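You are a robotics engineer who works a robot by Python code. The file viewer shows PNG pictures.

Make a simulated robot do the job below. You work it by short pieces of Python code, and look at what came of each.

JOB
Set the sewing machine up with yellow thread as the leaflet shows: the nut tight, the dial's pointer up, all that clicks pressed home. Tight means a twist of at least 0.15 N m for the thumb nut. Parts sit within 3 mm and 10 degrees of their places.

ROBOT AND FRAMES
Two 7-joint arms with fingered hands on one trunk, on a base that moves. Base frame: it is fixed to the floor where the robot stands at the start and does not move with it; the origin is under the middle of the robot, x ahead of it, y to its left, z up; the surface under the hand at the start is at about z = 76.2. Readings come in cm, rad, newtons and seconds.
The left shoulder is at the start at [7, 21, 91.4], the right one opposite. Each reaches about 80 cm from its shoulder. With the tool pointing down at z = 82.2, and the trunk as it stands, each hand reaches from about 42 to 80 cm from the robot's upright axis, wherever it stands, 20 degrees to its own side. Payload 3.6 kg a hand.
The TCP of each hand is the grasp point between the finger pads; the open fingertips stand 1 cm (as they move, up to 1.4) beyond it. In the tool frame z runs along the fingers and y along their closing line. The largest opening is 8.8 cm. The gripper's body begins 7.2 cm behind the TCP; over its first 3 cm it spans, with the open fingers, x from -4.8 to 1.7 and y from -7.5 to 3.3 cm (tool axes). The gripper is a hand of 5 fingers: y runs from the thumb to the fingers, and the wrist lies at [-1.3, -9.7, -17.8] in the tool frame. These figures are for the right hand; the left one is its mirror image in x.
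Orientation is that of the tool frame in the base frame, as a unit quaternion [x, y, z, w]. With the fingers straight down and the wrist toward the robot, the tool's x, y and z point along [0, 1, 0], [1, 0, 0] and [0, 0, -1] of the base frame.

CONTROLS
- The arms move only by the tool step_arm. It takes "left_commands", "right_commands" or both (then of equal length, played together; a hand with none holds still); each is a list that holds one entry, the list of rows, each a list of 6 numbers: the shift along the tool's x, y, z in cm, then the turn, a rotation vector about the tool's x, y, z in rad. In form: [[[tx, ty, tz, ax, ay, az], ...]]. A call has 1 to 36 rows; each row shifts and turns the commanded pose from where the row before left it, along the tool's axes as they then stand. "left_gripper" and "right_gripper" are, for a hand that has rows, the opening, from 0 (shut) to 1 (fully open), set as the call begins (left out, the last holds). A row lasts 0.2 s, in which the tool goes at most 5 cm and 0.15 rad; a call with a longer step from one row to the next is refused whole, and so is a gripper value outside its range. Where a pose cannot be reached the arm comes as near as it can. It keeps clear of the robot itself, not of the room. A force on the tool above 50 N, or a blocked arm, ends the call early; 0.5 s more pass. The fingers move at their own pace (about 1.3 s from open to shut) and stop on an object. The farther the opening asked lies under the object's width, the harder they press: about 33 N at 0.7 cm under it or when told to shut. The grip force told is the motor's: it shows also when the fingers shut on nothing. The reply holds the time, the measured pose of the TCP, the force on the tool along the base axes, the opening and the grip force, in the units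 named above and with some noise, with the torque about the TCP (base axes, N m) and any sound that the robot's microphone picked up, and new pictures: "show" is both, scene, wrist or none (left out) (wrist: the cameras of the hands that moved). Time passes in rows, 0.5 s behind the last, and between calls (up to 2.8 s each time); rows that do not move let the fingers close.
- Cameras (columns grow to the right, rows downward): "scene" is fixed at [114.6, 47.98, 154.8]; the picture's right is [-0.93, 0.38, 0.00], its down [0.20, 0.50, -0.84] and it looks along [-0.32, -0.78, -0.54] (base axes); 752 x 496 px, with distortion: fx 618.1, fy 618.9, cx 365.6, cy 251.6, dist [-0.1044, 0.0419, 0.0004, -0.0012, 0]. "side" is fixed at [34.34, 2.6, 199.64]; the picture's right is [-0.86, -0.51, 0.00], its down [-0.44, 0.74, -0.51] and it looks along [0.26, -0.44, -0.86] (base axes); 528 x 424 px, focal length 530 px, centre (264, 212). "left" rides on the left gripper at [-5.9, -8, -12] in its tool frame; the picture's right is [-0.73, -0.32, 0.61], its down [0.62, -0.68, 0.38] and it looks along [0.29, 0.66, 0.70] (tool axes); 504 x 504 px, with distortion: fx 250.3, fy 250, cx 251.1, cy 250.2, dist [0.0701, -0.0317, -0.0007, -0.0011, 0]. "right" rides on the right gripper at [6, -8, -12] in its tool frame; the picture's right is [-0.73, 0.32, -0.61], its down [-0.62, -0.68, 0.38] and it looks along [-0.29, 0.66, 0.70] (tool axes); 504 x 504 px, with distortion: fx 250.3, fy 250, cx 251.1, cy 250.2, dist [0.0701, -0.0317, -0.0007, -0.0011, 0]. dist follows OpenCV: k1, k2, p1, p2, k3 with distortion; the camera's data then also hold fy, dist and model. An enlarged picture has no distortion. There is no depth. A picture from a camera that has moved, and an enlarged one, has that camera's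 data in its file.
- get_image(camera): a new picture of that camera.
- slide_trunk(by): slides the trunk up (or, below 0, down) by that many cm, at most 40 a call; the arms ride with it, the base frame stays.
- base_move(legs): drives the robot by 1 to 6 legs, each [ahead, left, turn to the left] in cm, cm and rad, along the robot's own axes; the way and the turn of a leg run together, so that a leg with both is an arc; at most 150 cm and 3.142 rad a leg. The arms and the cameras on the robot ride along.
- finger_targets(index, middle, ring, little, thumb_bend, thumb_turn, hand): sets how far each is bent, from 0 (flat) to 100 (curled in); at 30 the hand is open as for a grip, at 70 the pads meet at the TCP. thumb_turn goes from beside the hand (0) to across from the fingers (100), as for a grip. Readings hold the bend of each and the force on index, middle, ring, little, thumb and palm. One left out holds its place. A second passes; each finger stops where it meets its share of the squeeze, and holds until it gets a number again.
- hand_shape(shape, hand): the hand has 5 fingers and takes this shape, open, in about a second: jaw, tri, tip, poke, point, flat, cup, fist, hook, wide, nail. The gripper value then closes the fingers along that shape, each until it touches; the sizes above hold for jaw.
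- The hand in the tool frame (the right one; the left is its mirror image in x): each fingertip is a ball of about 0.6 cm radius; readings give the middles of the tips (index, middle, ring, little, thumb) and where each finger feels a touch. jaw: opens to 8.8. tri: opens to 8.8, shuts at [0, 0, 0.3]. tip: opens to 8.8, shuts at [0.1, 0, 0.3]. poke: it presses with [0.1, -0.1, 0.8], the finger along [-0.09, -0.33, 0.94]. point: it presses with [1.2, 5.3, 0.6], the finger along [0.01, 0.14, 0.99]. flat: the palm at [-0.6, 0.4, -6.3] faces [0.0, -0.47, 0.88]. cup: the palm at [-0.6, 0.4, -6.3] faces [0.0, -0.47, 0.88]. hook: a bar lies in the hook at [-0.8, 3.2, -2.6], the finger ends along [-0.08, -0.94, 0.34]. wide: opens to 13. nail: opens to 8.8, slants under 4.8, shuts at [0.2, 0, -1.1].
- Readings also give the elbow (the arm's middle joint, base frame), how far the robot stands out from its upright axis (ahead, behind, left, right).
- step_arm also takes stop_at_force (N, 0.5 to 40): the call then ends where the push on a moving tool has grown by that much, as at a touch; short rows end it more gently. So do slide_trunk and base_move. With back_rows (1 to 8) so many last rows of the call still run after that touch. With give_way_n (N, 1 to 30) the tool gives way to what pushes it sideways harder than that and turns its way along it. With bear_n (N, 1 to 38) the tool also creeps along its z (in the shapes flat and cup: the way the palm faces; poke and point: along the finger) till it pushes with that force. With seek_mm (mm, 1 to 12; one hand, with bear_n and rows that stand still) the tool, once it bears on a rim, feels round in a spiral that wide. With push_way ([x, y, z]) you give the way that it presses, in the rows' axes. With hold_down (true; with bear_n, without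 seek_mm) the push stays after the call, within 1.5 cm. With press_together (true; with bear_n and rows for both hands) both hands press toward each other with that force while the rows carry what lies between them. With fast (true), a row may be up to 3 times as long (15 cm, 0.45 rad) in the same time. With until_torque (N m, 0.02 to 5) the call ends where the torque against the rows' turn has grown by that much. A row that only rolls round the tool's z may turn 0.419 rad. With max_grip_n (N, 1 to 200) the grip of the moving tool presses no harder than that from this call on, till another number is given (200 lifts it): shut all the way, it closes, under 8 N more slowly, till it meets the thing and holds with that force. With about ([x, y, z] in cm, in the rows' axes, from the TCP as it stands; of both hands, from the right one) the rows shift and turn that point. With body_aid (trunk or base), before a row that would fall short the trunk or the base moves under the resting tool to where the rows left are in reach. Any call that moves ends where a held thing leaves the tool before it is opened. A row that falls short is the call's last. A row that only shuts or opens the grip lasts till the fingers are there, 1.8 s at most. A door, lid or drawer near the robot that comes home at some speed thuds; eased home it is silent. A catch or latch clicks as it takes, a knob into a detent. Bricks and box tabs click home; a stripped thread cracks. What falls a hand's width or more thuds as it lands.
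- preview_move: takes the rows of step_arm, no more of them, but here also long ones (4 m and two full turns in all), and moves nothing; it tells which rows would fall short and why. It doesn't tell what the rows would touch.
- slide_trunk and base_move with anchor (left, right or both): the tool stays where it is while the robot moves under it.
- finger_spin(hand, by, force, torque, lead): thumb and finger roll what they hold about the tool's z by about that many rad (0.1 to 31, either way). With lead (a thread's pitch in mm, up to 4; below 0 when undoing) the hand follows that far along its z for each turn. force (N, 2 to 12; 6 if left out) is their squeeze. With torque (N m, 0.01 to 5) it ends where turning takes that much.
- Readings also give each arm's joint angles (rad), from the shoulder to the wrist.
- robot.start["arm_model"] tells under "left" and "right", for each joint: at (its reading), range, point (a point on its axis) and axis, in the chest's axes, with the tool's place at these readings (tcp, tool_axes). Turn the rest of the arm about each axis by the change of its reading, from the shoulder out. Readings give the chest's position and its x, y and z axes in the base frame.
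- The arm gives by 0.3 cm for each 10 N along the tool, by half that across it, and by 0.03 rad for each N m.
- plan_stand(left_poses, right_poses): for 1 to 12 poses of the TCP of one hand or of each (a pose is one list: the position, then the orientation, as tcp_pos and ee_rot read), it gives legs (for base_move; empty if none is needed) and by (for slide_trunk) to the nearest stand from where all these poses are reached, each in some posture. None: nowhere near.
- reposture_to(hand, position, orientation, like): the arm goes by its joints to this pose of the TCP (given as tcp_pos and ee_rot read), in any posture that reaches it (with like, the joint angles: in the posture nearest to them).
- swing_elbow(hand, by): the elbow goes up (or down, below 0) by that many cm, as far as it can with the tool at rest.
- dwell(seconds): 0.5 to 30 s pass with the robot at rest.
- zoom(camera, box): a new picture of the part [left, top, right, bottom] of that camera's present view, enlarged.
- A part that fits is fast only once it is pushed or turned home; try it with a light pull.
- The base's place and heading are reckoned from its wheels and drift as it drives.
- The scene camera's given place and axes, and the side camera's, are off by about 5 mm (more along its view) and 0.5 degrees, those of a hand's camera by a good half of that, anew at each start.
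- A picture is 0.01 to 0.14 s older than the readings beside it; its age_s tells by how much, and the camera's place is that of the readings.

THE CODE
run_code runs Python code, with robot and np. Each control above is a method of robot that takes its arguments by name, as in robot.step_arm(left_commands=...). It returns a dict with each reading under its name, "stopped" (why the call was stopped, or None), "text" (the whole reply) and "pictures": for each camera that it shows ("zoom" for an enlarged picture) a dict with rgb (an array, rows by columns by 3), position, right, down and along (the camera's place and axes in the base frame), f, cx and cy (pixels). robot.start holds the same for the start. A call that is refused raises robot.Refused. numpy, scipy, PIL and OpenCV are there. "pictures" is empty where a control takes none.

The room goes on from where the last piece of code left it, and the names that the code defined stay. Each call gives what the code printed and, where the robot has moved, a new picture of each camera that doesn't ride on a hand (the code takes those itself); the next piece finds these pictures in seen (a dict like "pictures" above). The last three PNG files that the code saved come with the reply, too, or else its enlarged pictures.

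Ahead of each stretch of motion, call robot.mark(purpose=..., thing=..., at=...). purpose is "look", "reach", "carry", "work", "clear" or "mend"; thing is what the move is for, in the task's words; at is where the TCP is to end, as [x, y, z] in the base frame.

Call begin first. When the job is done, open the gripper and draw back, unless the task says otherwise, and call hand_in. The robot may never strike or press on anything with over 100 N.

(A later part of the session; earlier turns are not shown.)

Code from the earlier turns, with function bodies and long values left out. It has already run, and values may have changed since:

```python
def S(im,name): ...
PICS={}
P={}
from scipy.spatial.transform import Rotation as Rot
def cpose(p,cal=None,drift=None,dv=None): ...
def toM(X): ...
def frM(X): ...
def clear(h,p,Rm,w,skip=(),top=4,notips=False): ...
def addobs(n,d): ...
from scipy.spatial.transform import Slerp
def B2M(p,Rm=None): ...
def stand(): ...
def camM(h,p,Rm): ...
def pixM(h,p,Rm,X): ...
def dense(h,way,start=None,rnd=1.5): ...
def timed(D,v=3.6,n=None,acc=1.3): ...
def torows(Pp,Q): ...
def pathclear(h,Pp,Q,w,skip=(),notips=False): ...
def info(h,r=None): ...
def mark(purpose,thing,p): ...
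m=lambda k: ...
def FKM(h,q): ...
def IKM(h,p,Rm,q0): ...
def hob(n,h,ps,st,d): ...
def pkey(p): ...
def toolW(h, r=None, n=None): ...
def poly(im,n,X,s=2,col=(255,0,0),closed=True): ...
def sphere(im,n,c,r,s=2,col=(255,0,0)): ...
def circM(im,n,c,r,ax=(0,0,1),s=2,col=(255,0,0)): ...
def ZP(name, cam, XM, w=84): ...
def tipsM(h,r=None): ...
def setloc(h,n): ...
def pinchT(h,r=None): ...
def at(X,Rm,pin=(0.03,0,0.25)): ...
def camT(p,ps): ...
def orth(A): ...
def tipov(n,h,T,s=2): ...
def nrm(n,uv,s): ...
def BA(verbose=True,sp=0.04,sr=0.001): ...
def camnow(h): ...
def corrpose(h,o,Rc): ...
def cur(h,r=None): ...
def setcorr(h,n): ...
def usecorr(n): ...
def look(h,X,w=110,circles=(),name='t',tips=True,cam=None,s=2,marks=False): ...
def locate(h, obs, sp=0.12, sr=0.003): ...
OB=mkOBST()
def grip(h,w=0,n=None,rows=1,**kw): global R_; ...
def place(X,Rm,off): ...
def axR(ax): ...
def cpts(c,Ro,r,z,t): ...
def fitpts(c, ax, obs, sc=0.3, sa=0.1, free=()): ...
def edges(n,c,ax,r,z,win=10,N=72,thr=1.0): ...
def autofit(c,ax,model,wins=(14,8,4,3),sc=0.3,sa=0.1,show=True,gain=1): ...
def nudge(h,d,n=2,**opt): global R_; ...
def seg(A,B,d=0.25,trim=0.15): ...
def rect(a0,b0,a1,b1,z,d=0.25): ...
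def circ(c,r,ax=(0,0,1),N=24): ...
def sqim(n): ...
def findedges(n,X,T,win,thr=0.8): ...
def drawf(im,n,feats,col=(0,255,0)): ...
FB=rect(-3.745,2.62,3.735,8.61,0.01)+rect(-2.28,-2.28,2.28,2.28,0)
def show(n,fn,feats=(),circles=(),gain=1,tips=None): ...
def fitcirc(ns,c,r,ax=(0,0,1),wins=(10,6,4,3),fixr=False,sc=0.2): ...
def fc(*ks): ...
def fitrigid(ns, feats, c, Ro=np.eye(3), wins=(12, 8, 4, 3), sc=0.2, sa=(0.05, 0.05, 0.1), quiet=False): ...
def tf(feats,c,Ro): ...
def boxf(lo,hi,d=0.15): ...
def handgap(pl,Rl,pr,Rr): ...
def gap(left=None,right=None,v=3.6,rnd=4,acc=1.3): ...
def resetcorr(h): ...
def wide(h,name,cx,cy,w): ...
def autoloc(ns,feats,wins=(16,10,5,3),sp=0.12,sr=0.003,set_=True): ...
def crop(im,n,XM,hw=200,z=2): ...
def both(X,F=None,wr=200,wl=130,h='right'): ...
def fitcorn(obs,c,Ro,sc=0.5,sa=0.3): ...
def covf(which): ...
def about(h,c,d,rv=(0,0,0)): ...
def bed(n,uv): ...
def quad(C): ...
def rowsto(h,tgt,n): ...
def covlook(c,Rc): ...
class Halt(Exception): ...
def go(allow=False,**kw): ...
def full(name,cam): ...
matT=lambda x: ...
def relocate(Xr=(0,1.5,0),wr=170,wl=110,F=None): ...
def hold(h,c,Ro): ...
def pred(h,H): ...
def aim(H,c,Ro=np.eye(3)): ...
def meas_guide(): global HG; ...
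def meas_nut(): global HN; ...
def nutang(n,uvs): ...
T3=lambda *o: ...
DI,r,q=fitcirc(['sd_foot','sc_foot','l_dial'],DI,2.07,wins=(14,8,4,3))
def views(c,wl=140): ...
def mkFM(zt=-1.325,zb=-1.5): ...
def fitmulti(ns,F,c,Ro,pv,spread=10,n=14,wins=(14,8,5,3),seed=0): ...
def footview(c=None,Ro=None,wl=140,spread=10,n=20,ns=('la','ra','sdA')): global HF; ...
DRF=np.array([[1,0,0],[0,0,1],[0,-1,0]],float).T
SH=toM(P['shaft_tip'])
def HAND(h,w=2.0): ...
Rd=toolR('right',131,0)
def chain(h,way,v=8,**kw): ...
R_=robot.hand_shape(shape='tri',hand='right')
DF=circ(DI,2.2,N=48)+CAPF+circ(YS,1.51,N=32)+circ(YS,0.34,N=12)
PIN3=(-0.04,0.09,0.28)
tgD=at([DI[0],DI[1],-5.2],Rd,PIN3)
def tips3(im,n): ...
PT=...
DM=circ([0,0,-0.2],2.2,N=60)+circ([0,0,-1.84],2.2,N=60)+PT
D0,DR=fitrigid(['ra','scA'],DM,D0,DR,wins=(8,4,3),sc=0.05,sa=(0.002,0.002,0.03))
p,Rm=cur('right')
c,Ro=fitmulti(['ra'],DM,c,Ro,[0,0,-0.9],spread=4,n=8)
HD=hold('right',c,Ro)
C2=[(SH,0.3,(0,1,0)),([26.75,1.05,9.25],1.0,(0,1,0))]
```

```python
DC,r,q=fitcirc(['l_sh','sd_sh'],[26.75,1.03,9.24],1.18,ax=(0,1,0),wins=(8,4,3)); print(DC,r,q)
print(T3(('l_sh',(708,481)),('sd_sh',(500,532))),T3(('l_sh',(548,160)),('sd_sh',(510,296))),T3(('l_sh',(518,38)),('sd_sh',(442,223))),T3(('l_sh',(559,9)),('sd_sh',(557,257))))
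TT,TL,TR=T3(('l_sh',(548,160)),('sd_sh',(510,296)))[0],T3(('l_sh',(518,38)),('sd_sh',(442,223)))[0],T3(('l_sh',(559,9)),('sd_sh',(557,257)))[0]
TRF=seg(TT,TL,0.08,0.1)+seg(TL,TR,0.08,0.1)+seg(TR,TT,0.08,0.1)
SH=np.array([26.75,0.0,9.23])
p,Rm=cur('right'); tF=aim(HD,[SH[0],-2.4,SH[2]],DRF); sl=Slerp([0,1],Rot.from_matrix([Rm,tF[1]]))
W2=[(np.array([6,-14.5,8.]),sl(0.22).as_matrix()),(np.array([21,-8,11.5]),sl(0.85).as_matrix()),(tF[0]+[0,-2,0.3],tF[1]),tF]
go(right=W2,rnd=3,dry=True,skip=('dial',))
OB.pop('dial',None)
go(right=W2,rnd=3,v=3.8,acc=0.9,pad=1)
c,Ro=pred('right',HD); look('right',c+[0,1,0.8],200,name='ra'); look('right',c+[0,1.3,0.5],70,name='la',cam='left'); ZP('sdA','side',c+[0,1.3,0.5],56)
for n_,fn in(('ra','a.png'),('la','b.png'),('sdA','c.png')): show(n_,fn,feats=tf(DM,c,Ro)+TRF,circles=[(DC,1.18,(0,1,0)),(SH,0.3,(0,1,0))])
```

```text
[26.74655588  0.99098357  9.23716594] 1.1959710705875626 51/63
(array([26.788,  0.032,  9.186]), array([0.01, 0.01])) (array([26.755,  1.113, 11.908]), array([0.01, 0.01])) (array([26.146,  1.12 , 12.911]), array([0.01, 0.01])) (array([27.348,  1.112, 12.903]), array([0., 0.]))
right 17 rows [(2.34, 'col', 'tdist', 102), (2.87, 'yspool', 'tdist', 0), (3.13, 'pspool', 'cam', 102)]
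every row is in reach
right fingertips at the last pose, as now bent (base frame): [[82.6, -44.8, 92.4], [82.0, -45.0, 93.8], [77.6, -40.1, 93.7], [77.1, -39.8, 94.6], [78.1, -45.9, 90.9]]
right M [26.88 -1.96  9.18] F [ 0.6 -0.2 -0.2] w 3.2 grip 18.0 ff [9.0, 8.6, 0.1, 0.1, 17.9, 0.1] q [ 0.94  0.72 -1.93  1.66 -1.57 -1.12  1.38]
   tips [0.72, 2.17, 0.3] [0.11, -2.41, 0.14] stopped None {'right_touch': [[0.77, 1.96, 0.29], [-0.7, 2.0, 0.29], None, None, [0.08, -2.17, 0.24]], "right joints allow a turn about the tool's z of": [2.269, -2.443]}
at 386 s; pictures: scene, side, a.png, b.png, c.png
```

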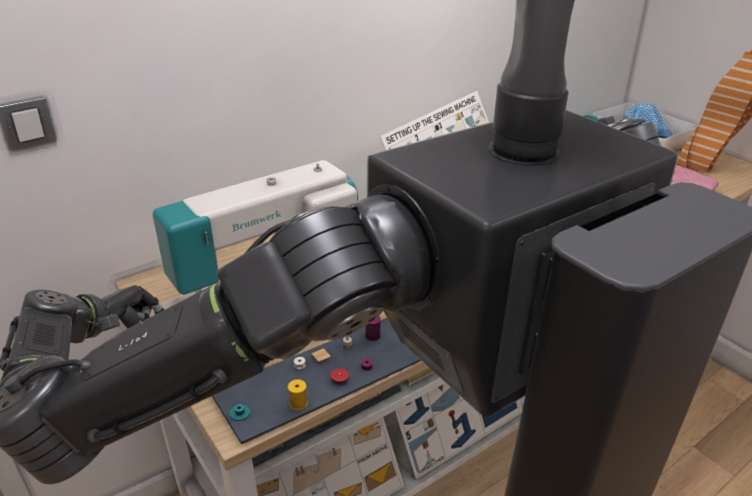

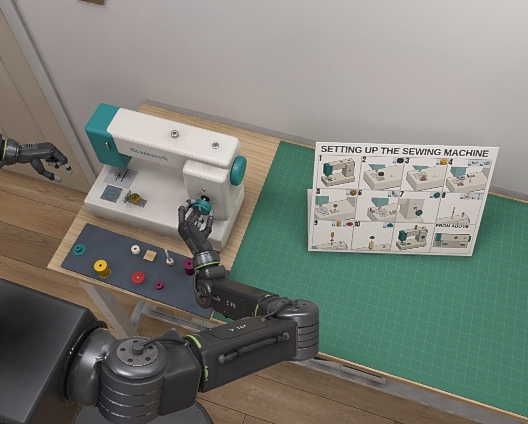

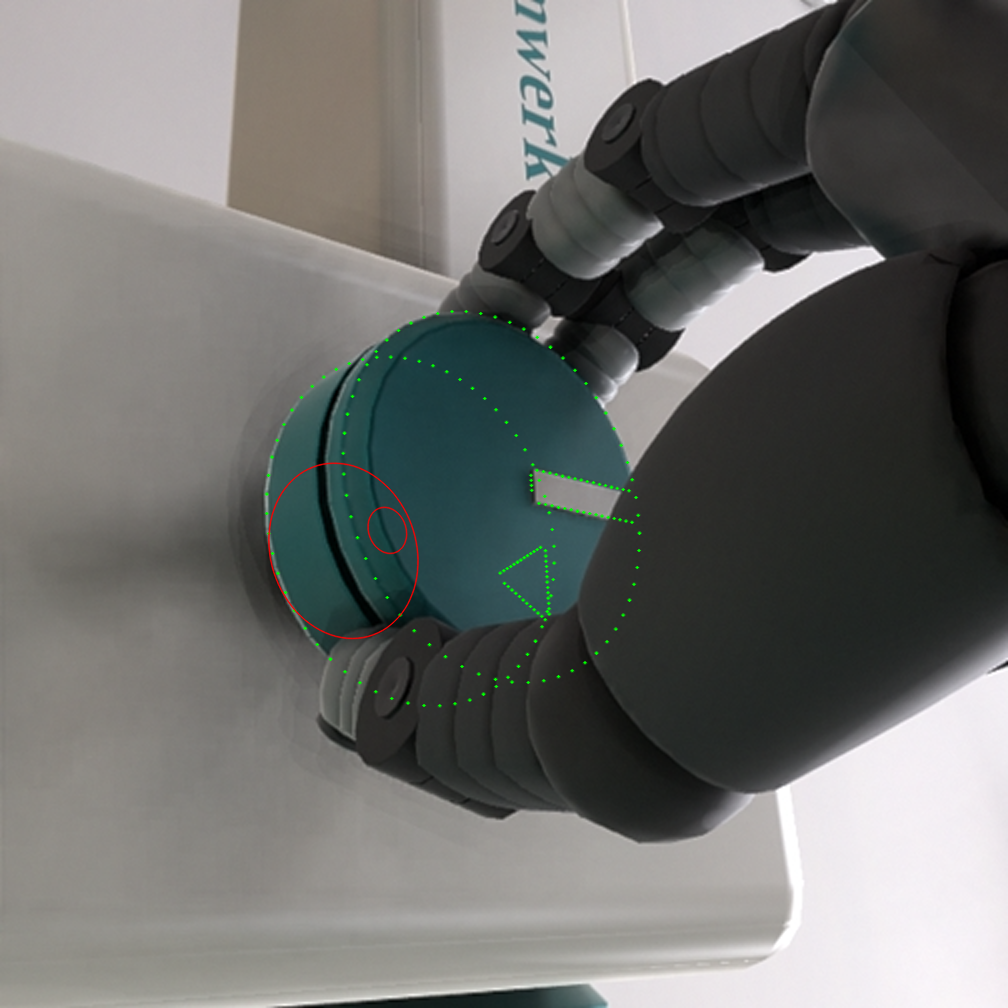

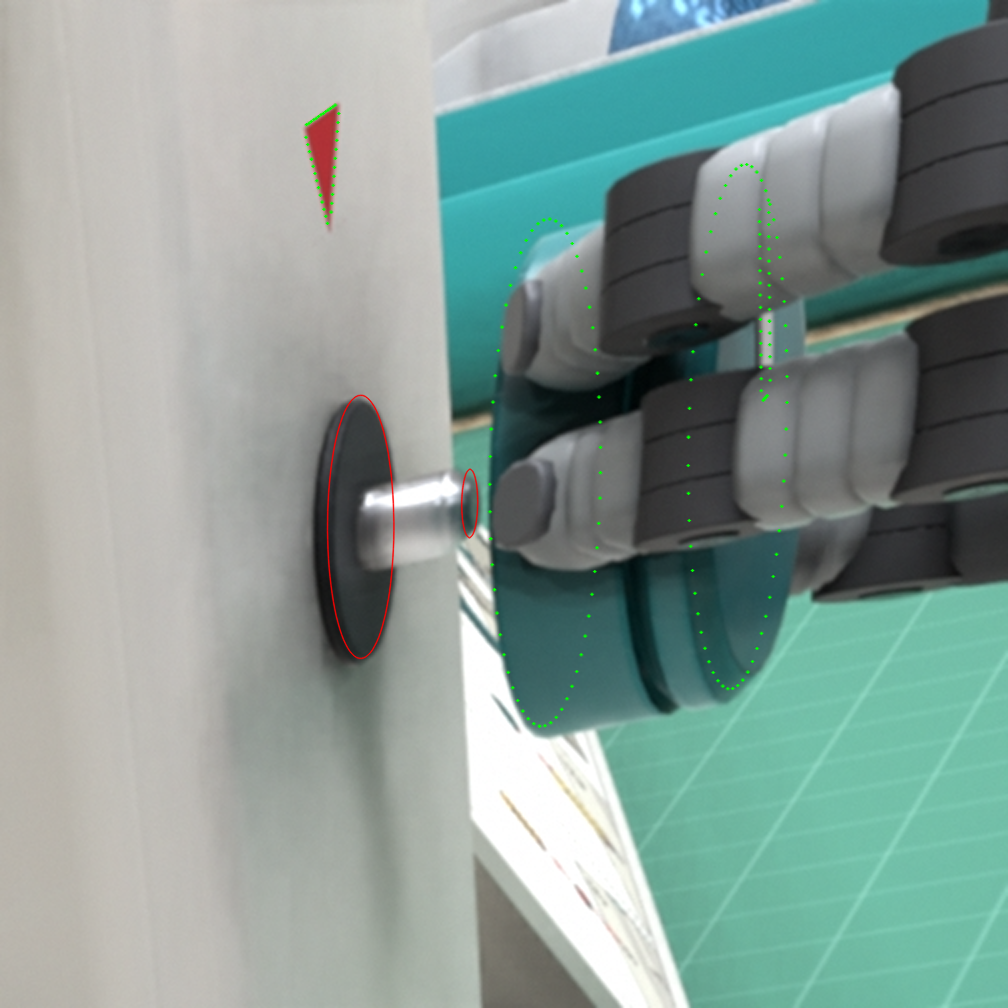

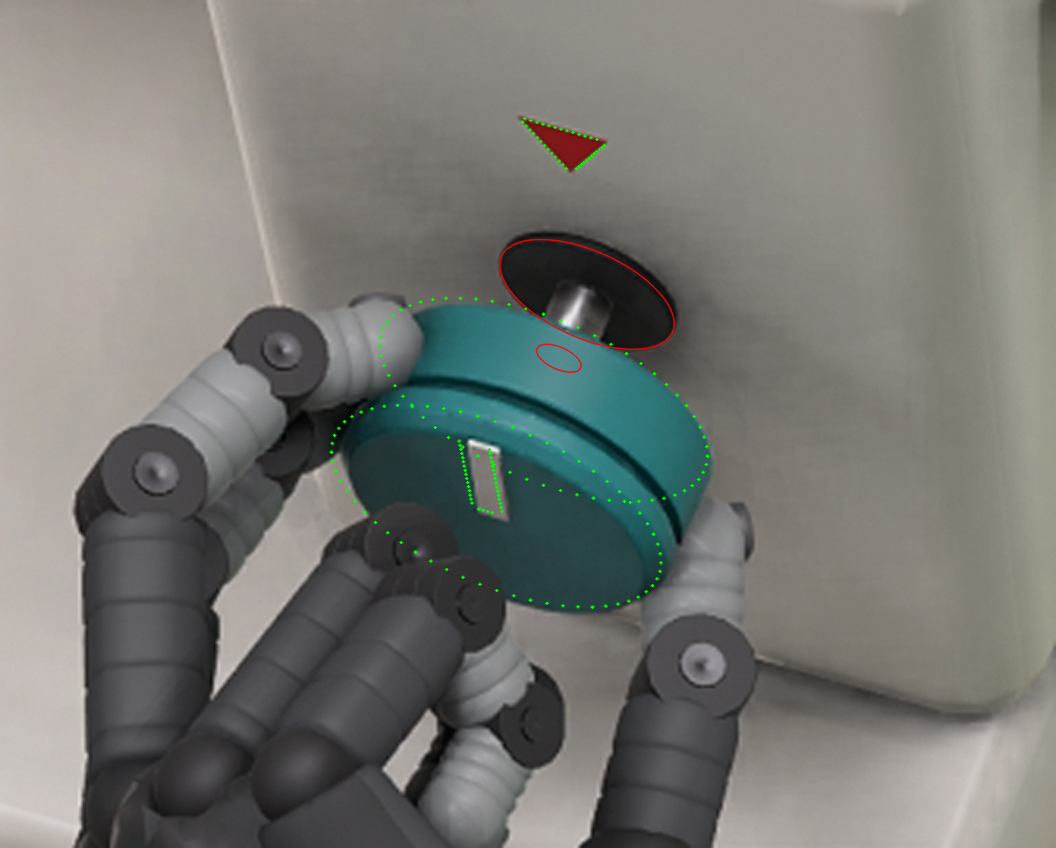

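```python
def sil(n,c,Ro,circs,N=72):
    # keep the arcs of a short cylinder that show as its outline: far rim on the far side, near rim all round
    o=toM(cpose(PICS[n],dv=PICS[n].get('dv'))[0]); F=[]
    for z,r,side in circs:
        v=Ro.T@(o-c)-[0,0,z]
        for X,T in circ([0,0,z],r,N=N):
            nrm=np.array([X[0],X[1],0])/r; d=(v-nrm*r)@nrm
            if side==0 or d*side>0: F.append((X,T))
    return F
def dialF(n,c,Ro): return sil(n,c,Ro,[(-1.84,2.2,1),(-0.2,2.2,-1)])+(PT if n!='la' else [])
c,Ro=pred('right',HD)
Fd={n_:dialF(n_,c,Ro) for n_ in('la','sdA')}
c,Ro=fitmulti(['la','sdA'],Fd,c+[0.05,0,-0.08],Ro,[0,0,-0.9],spread=3,n=12,wins=(10,6,4,3))
print('rot vs final',np.degrees(Rot.from_matrix(Ro@DRF.T).as_rotvec()).round(1),'mouth',(c+Ro@[0,0,-1.86]).round(3),'pred',pred('right',HD)[0].round(3))
for n_,fn in(('la','a.png'),('sdA','b.png')): show(n_,fn,feats=tf(Fd[n_],c,Ro)+TRF)
```

```text
centre [26.866 -2.523  9.155] yaw,pitch(y),roll(x) [-0.6  1.7 89.6] score [104, 102, 102, 101, 101]
rot vs final [-0.4  1.7 -0.6] mouth [26.887 -0.663  9.14 ] pred [26.816 -2.519  9.281]
at 386 s; pictures: a.png, b.png
```

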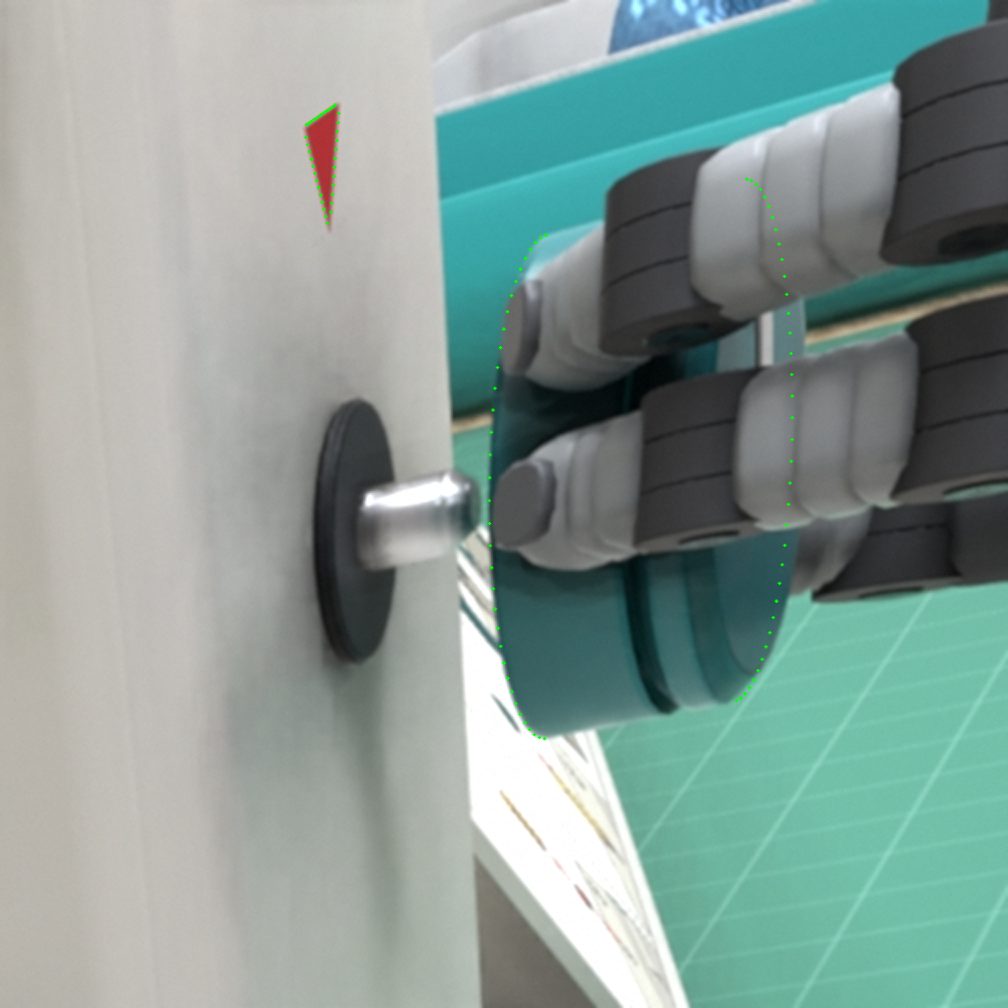

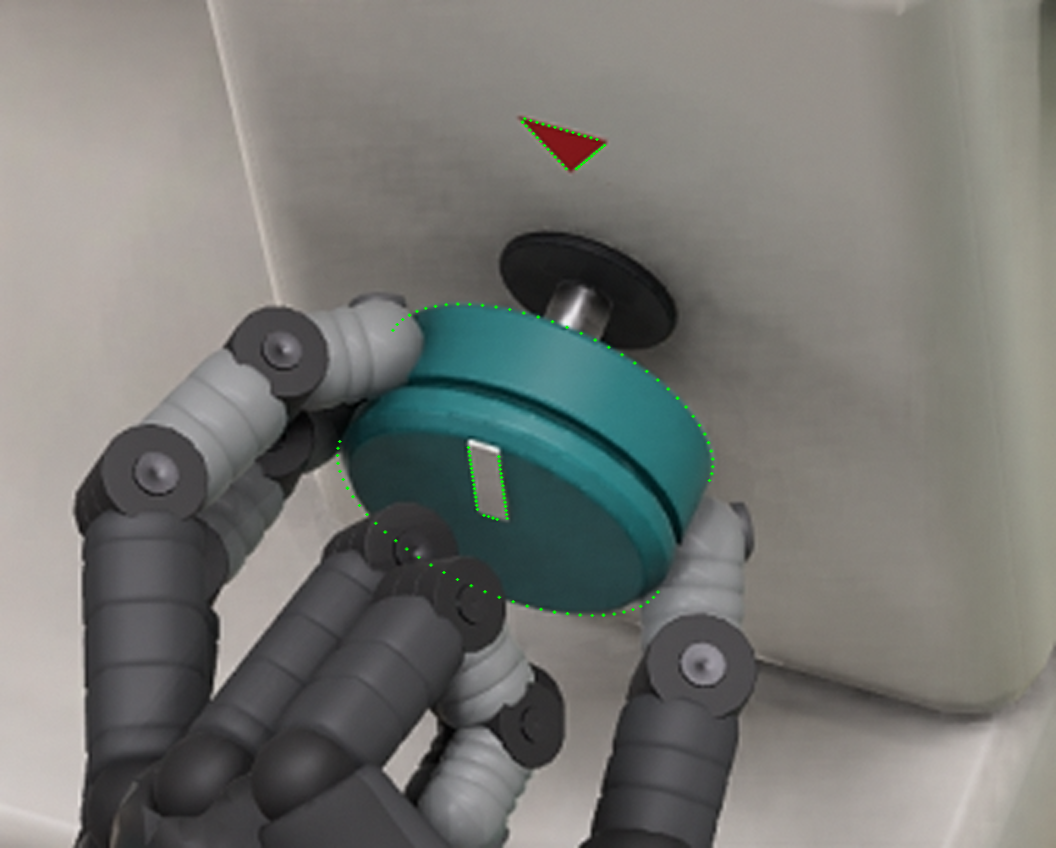

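```python
SH=np.array([26.76,0.0,9.22])
HD=hold('right',c,Ro)
mark('work','dial',aim(HD,[SH[0],-0.86,SH[2]],DRF)[0])
t1=aim(HD,[SH[0],-2.05,SH[2]],DRF)
R_=robot.step_arm(right_commands=[rowsto('right',t1,3)+[[0.]*6]],stop_at_force=3); info('right')
def dialview(spread=3):
    global HD
    c,Ro=pred('right',HD); look('right',c+[0,1.3,0.5],70,name='la',cam='left'); ZP('sdA','side',c+[0,1.3,0.5],56)
    autoloc('la',TRF,wins=(10,6,4,3),sp=0.03,sr=0.003)
    Fd={n_:dialF(n_,c,Ro) for n_ in('la','sdA')}
    c,Ro=fitmulti(['la','sdA'],Fd,c,Ro,[0,0,-0.9],spread=spread,n=14,wins=(12,8,4,3)); HD=hold('right',c,Ro)
    print('rot vs final',np.degrees(Rot.from_matrix(Ro@DRF.T).as_rotvec()).round(1),'mouth',(c+Ro@[0,0,-1.86]).round(3))
    for n_,fn in(('la','a.png'),('sdA','b.png')): show(n_,fn,feats=tf(Fd[n_],c,Ro)+TRF)
    return c,Ro
c,Ro=dialview()
```

```text
right M [26.67 -1.49  9.28] F [-0.5  0.2 -0.3] w 3.2 grip 18.0 ff [9.7, 8.0, 0.0, 0.1, 17.9, 0.0] q [ 0.96  0.72 -1.94  1.64 -1.57 -1.1   1.38]
   tips [0.72, 2.19, 0.25] [0.27, -2.46, 0.27] stopped None {'right_touch': [[0.65, 1.86, 0.37], [-0.82, 2.01, 0.31], None, None, [0.16, -2.22, 0.24]], "right joints allow a turn about the tool's z of": [2.269, -2.269]}
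left located: inliers 23 / 38 of 38; corr left tcp shift [-0.033 -0.031 -0.025] total [0.03 0.06 0.04] [ 0.02 -0.01  0.06]
centre [26.763 -2.004  9.03 ] yaw,pitch(y),roll(x) [ 2.3  1.7 90.6] score [99, 96, 95, 94, 85]
rot vs final [0.6 1.7 2.3] mouth [26.689 -0.145  9.05 ]
at 387 s; pictures: scene, side, a.png, b.png
```

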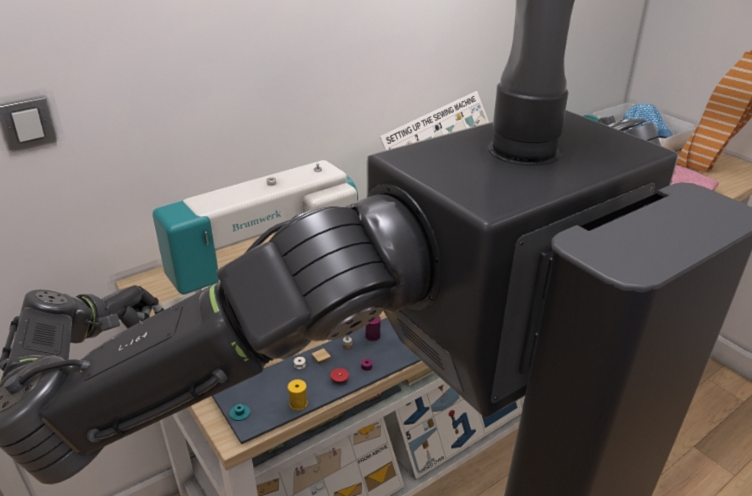

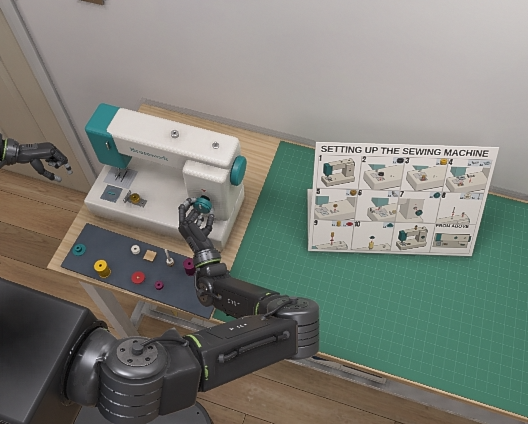

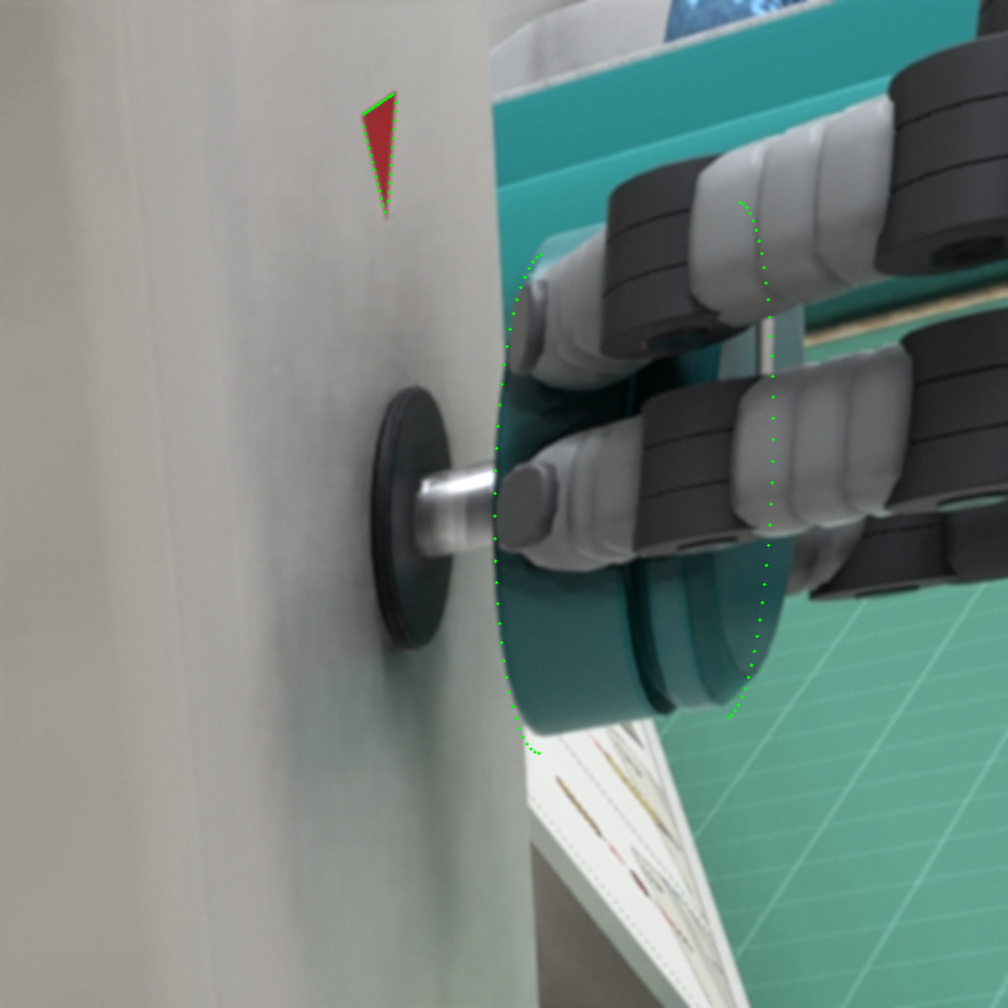

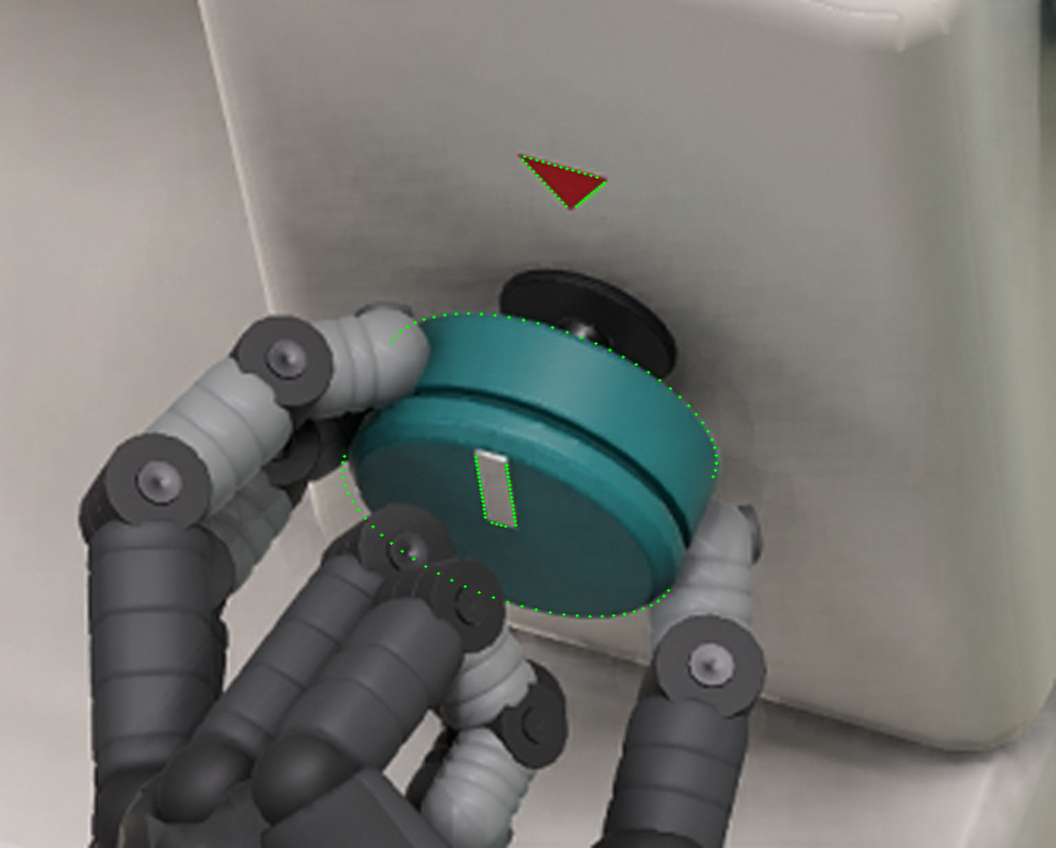

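```python
def gens(n,c,Ro,r,z0,z1,d=0.06):
    o=toM(cpose(PICS[n],dv=PICS[n].get('dv'))[0]); v=Ro.T@(o-c); ph=np.arctan2(v[1],v[0]); al=np.arccos(r/np.hypot(v[0],v[1])); F=[]
    for s in(1,-1):
        u=r*np.array([np.cos(ph+s*al),np.sin(ph+s*al),0]); F+=seg(u+[0,0,z0],u+[0,0,z1],d,0.05)
    return F
def dialF(n,c,Ro): return sil(n,c,Ro,[(-1.84,2.2,1),(-0.2,2.2,-1)])+(PT if n!='la' else sil(n,c,Ro,[(0,2.0,-1)]))+gens(n,c,Ro,2.2,-1.8,-0.25)
c=c+[0.06,-0.04,0.16]; Ro=DRF.copy()
Fd={n_:dialF(n_,c,Ro) for n_ in('la','sdA')}
c,Ro=fitmulti(['la','sdA'],Fd,c,Ro,[0,0,-0.9],spread=2,n=14,wins=(8,4,3)); HD=hold('right',c,Ro)
print('rot vs final',np.degrees(Rot.from_matrix(Ro@DRF.T).as_rotvec()).round(1),'mouth',(c+Ro@[0,0,-1.86]).round(3))
for n_,fn in(('la','a.png'),('sdA','b.png')): show(n_,fn,feats=tf(Fd[n_],c,Ro)+TRF)
```

```text
centre [26.802 -2.056  9.153] yaw,pitch(y),roll(x) [ 0.   1.5 90.7] score [165, 165, 160, 160, 159]
rot vs final [ 0.7  1.5 -0. ] mouth [26.803 -0.196  9.175]
at 387 s; pictures: a.png, b.png
```

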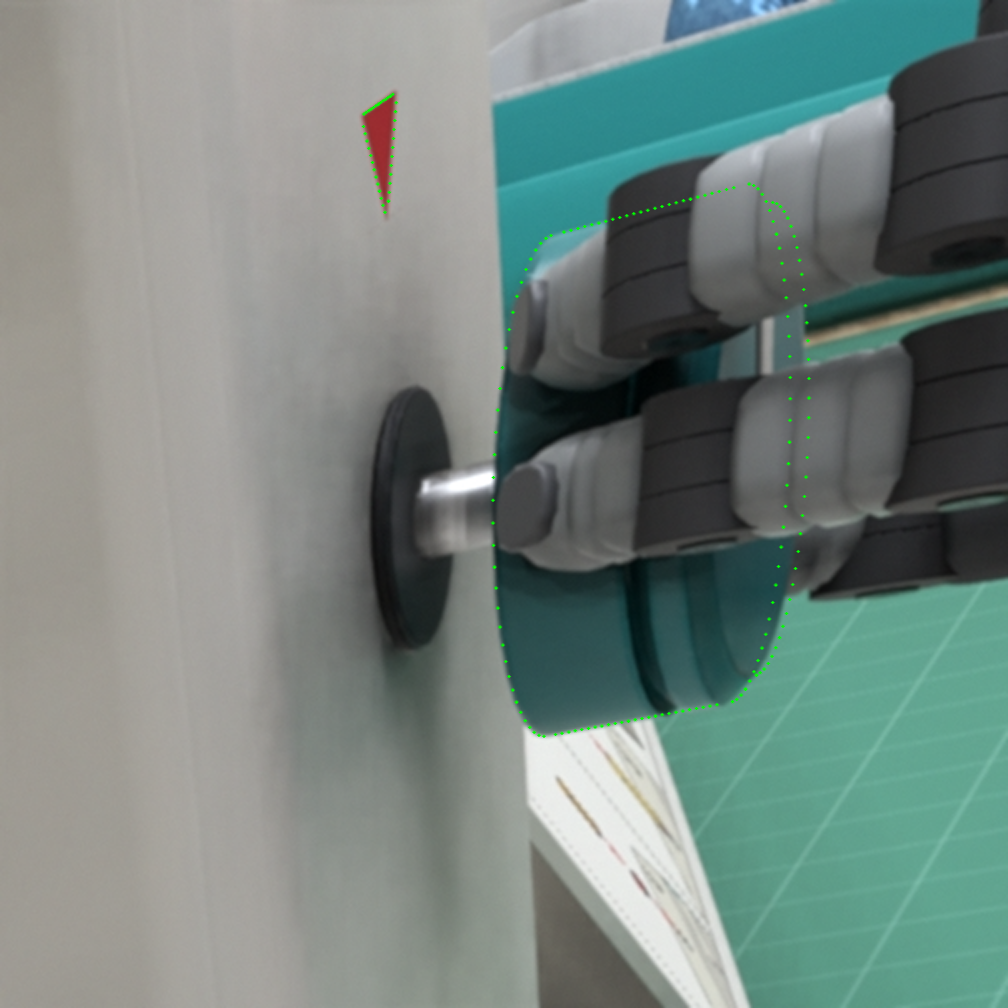

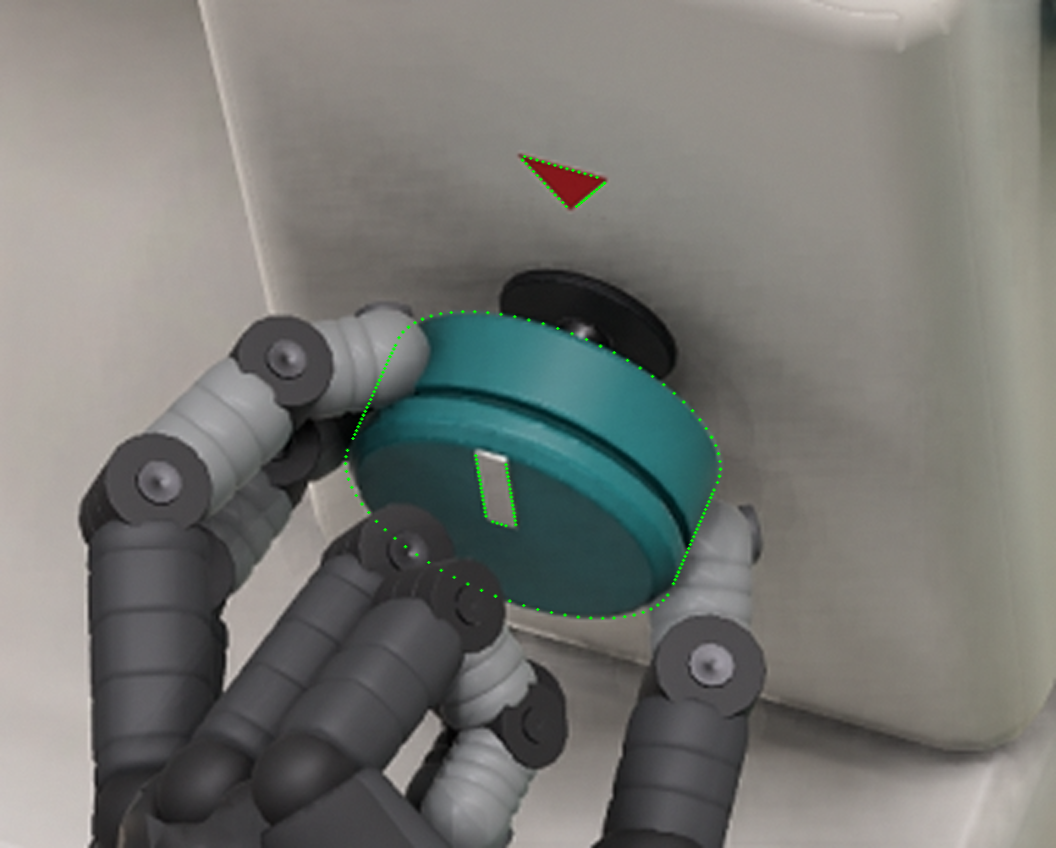

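```python
t1=aim(HD,[SH[0],-1.95,SH[2]],DRF)
r2=(t1[1].T@np.array([0,0.15,0])).tolist()+[0,0,0]
R_=robot.step_arm(right_commands=[rowsto('right',t1,1)+[r2]*11+[[0.]*6]],stop_at_force=12); info('right')
c,Ro=dialview(2)
```

```text
right M [26.64 -0.21  9.21] F [  1.6 -11.4  -2.9] w 3.24 grip 17.6 ff [8.3, 8.3, 0.0, 0.0, 19.1, 0.0] q [ 0.98  0.7  -1.92  1.62 -1.55 -1.05  1.38]
   tips [0.72, 2.19, 0.25] [0.1, -2.5, 0.32] stopped None {'right_touch': [[0.62, 1.9, 0.25], [-0.85, 1.95, 0.26], None, None, [0.13, -2.21, 0.17]], "right joints allow a turn about the tool's z of": [2.269, -2.443], 'heard': 'snap'}
left located: inliers 17 / 38 of 38; corr left tcp shift [-0.015 -0.031 -0.024] total [0.01 0.03 0.02] [0.01 0.01 0.01]
centre [26.751 -0.909  9.234] yaw,pitch(y),roll(x) [ 0.9 -0.7 90.8] score [143, 138, 135, 133, 130]
rot vs final [ 0.8 -0.7  0.9] mouth [26.721  0.951  9.259]
at 390 s; pictures: scene, side, a.png, b.png
```

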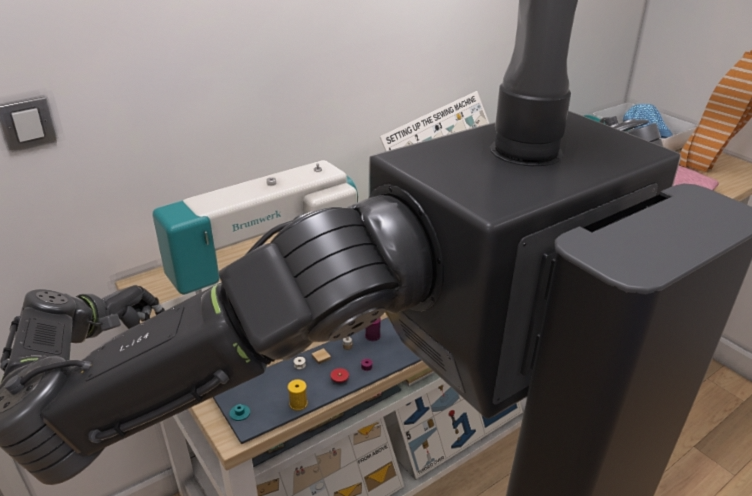

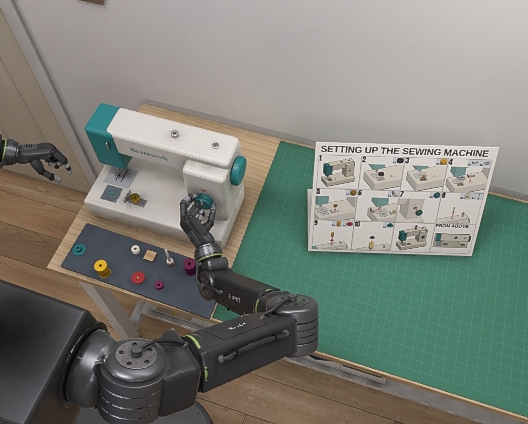

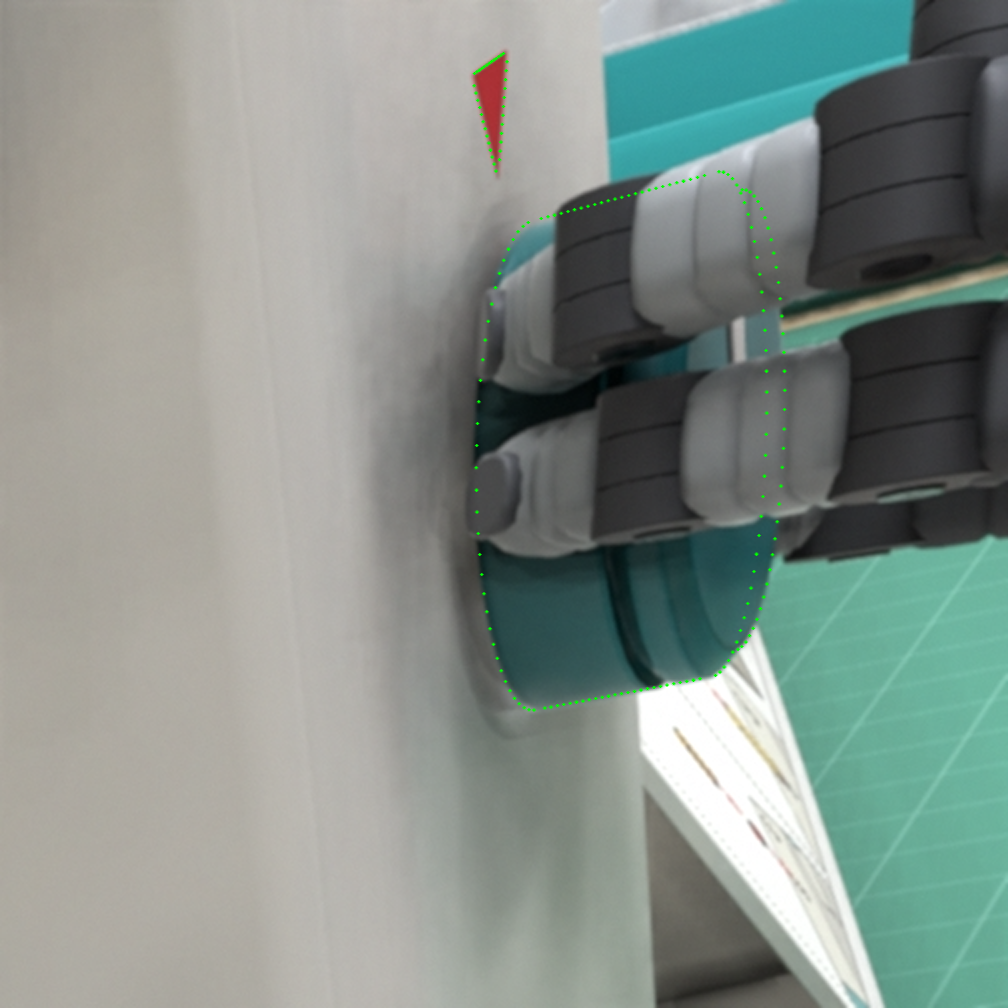

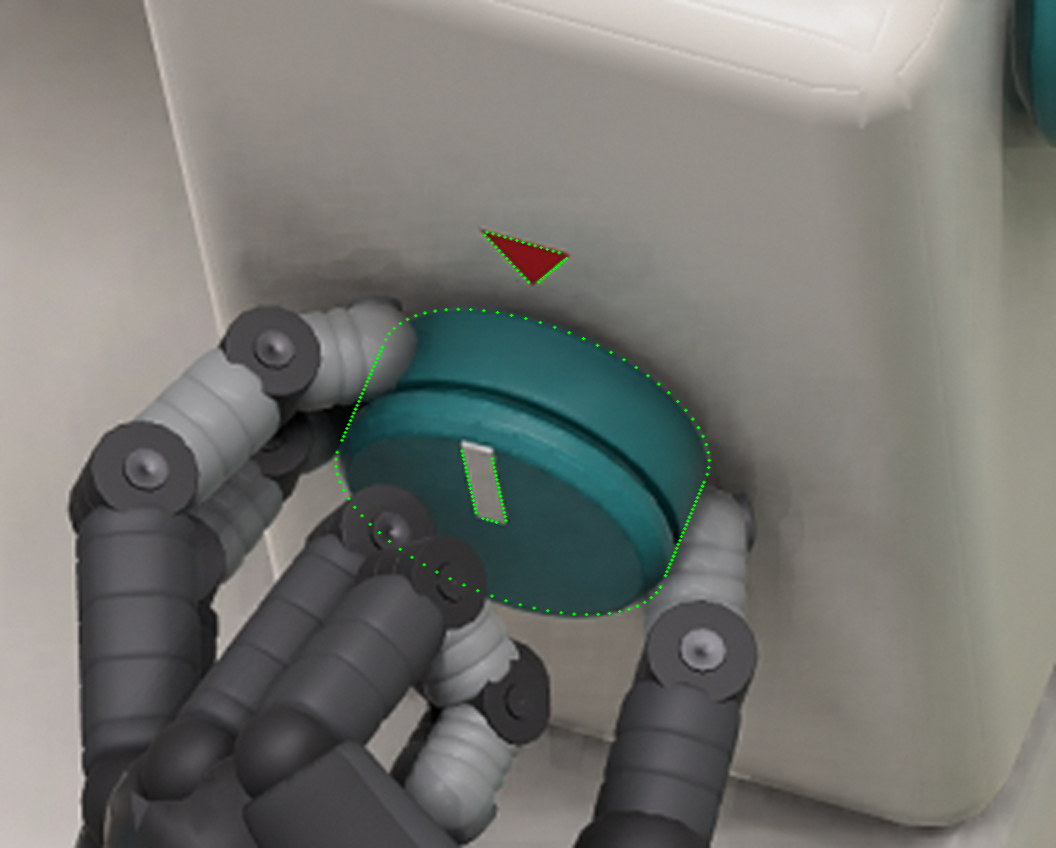

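```python
p,Rm=cur('right'); r=(Rm.T@np.array([0,-0.2,0])).tolist()+[0,0,0]
R_=robot.step_arm(right_commands=[[r]*4+[[0.]*6]*2]); info('right')
c,Ro=dialview(2)
assert not R_['stopped']
mark('clear','dial',[26.7,-5,9.2])
grip('right',5.6,rows=1)
OB['dial']=('b',np.array([24.55,-0.9,7.0]),np.array([28.95,1.0,11.45]),0.5)
ZP('sd_top','side',np.array([22.5,8.65,21]),100); ZP('sc_top','scene',np.array([22.5,8.65,21]),90); show('sd_top','b.png'); show('sc_top','c.png')
```

```text
right M [26.57 -0.33  9.24] F [ 0.5  2.9 -4.9] w 3.24 grip 18.2 ff [8.2, 7.9, 0.1, 0.0, 18.5, 0.0] q [ 0.97  0.72 -1.92  1.64 -1.55 -1.05  1.36]
   tips [0.72, 2.19, 0.25] [0.1, -2.5, 0.32] stopped None {'left_mean force': [0.04, 0.21, 0.12], 'right_mean force': [-0.27, -1.01, -3.9], 'right_touch': [[0.7, 1.94, 0.39], [-0.71, 1.89, 0.29], None, None, [0.06, -2.14, 0.12]], "right joints allow a turn about the tool's z of": [2.269, -2.443]}
left located: inliers 25 / 37 of 38; corr left tcp shift [-0.043 -0.    -0.029] total [-0.03  0.03 -0.01] [-0.01  0.12  0.09]
centre [26.744 -0.92   9.239] yaw,pitch(y),roll(x) [ 0.7 -0.2 90.5] score [156, 153, 149, 133, 126]
rot vs final [ 0.5 -0.2  0.7] mouth [26.72   0.94   9.257]
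right M [26.55 -0.39  9.27] F [-0.4 -0.5  0.2] w 5.77 grip 0.0 ff [0.0, 0.0, 0.0, 0.0, 0.1, 0.0] q [ 0.97  0.71 -1.92  1.63 -1.56 -1.05  1.37]
   tips [0.71, 3.4, 0.31] [-0.03, -3.49, 0.32] stopped None {'left_mean force': [-0.21, -0.13, 0.18], 'right_mean force': [-0.04, -0.32, -0.9], "right joints allow a turn about the tool's z of": [2.269, -2.443]}
at 393 s; pictures: scene, side, a.png, b.png, c.png
```

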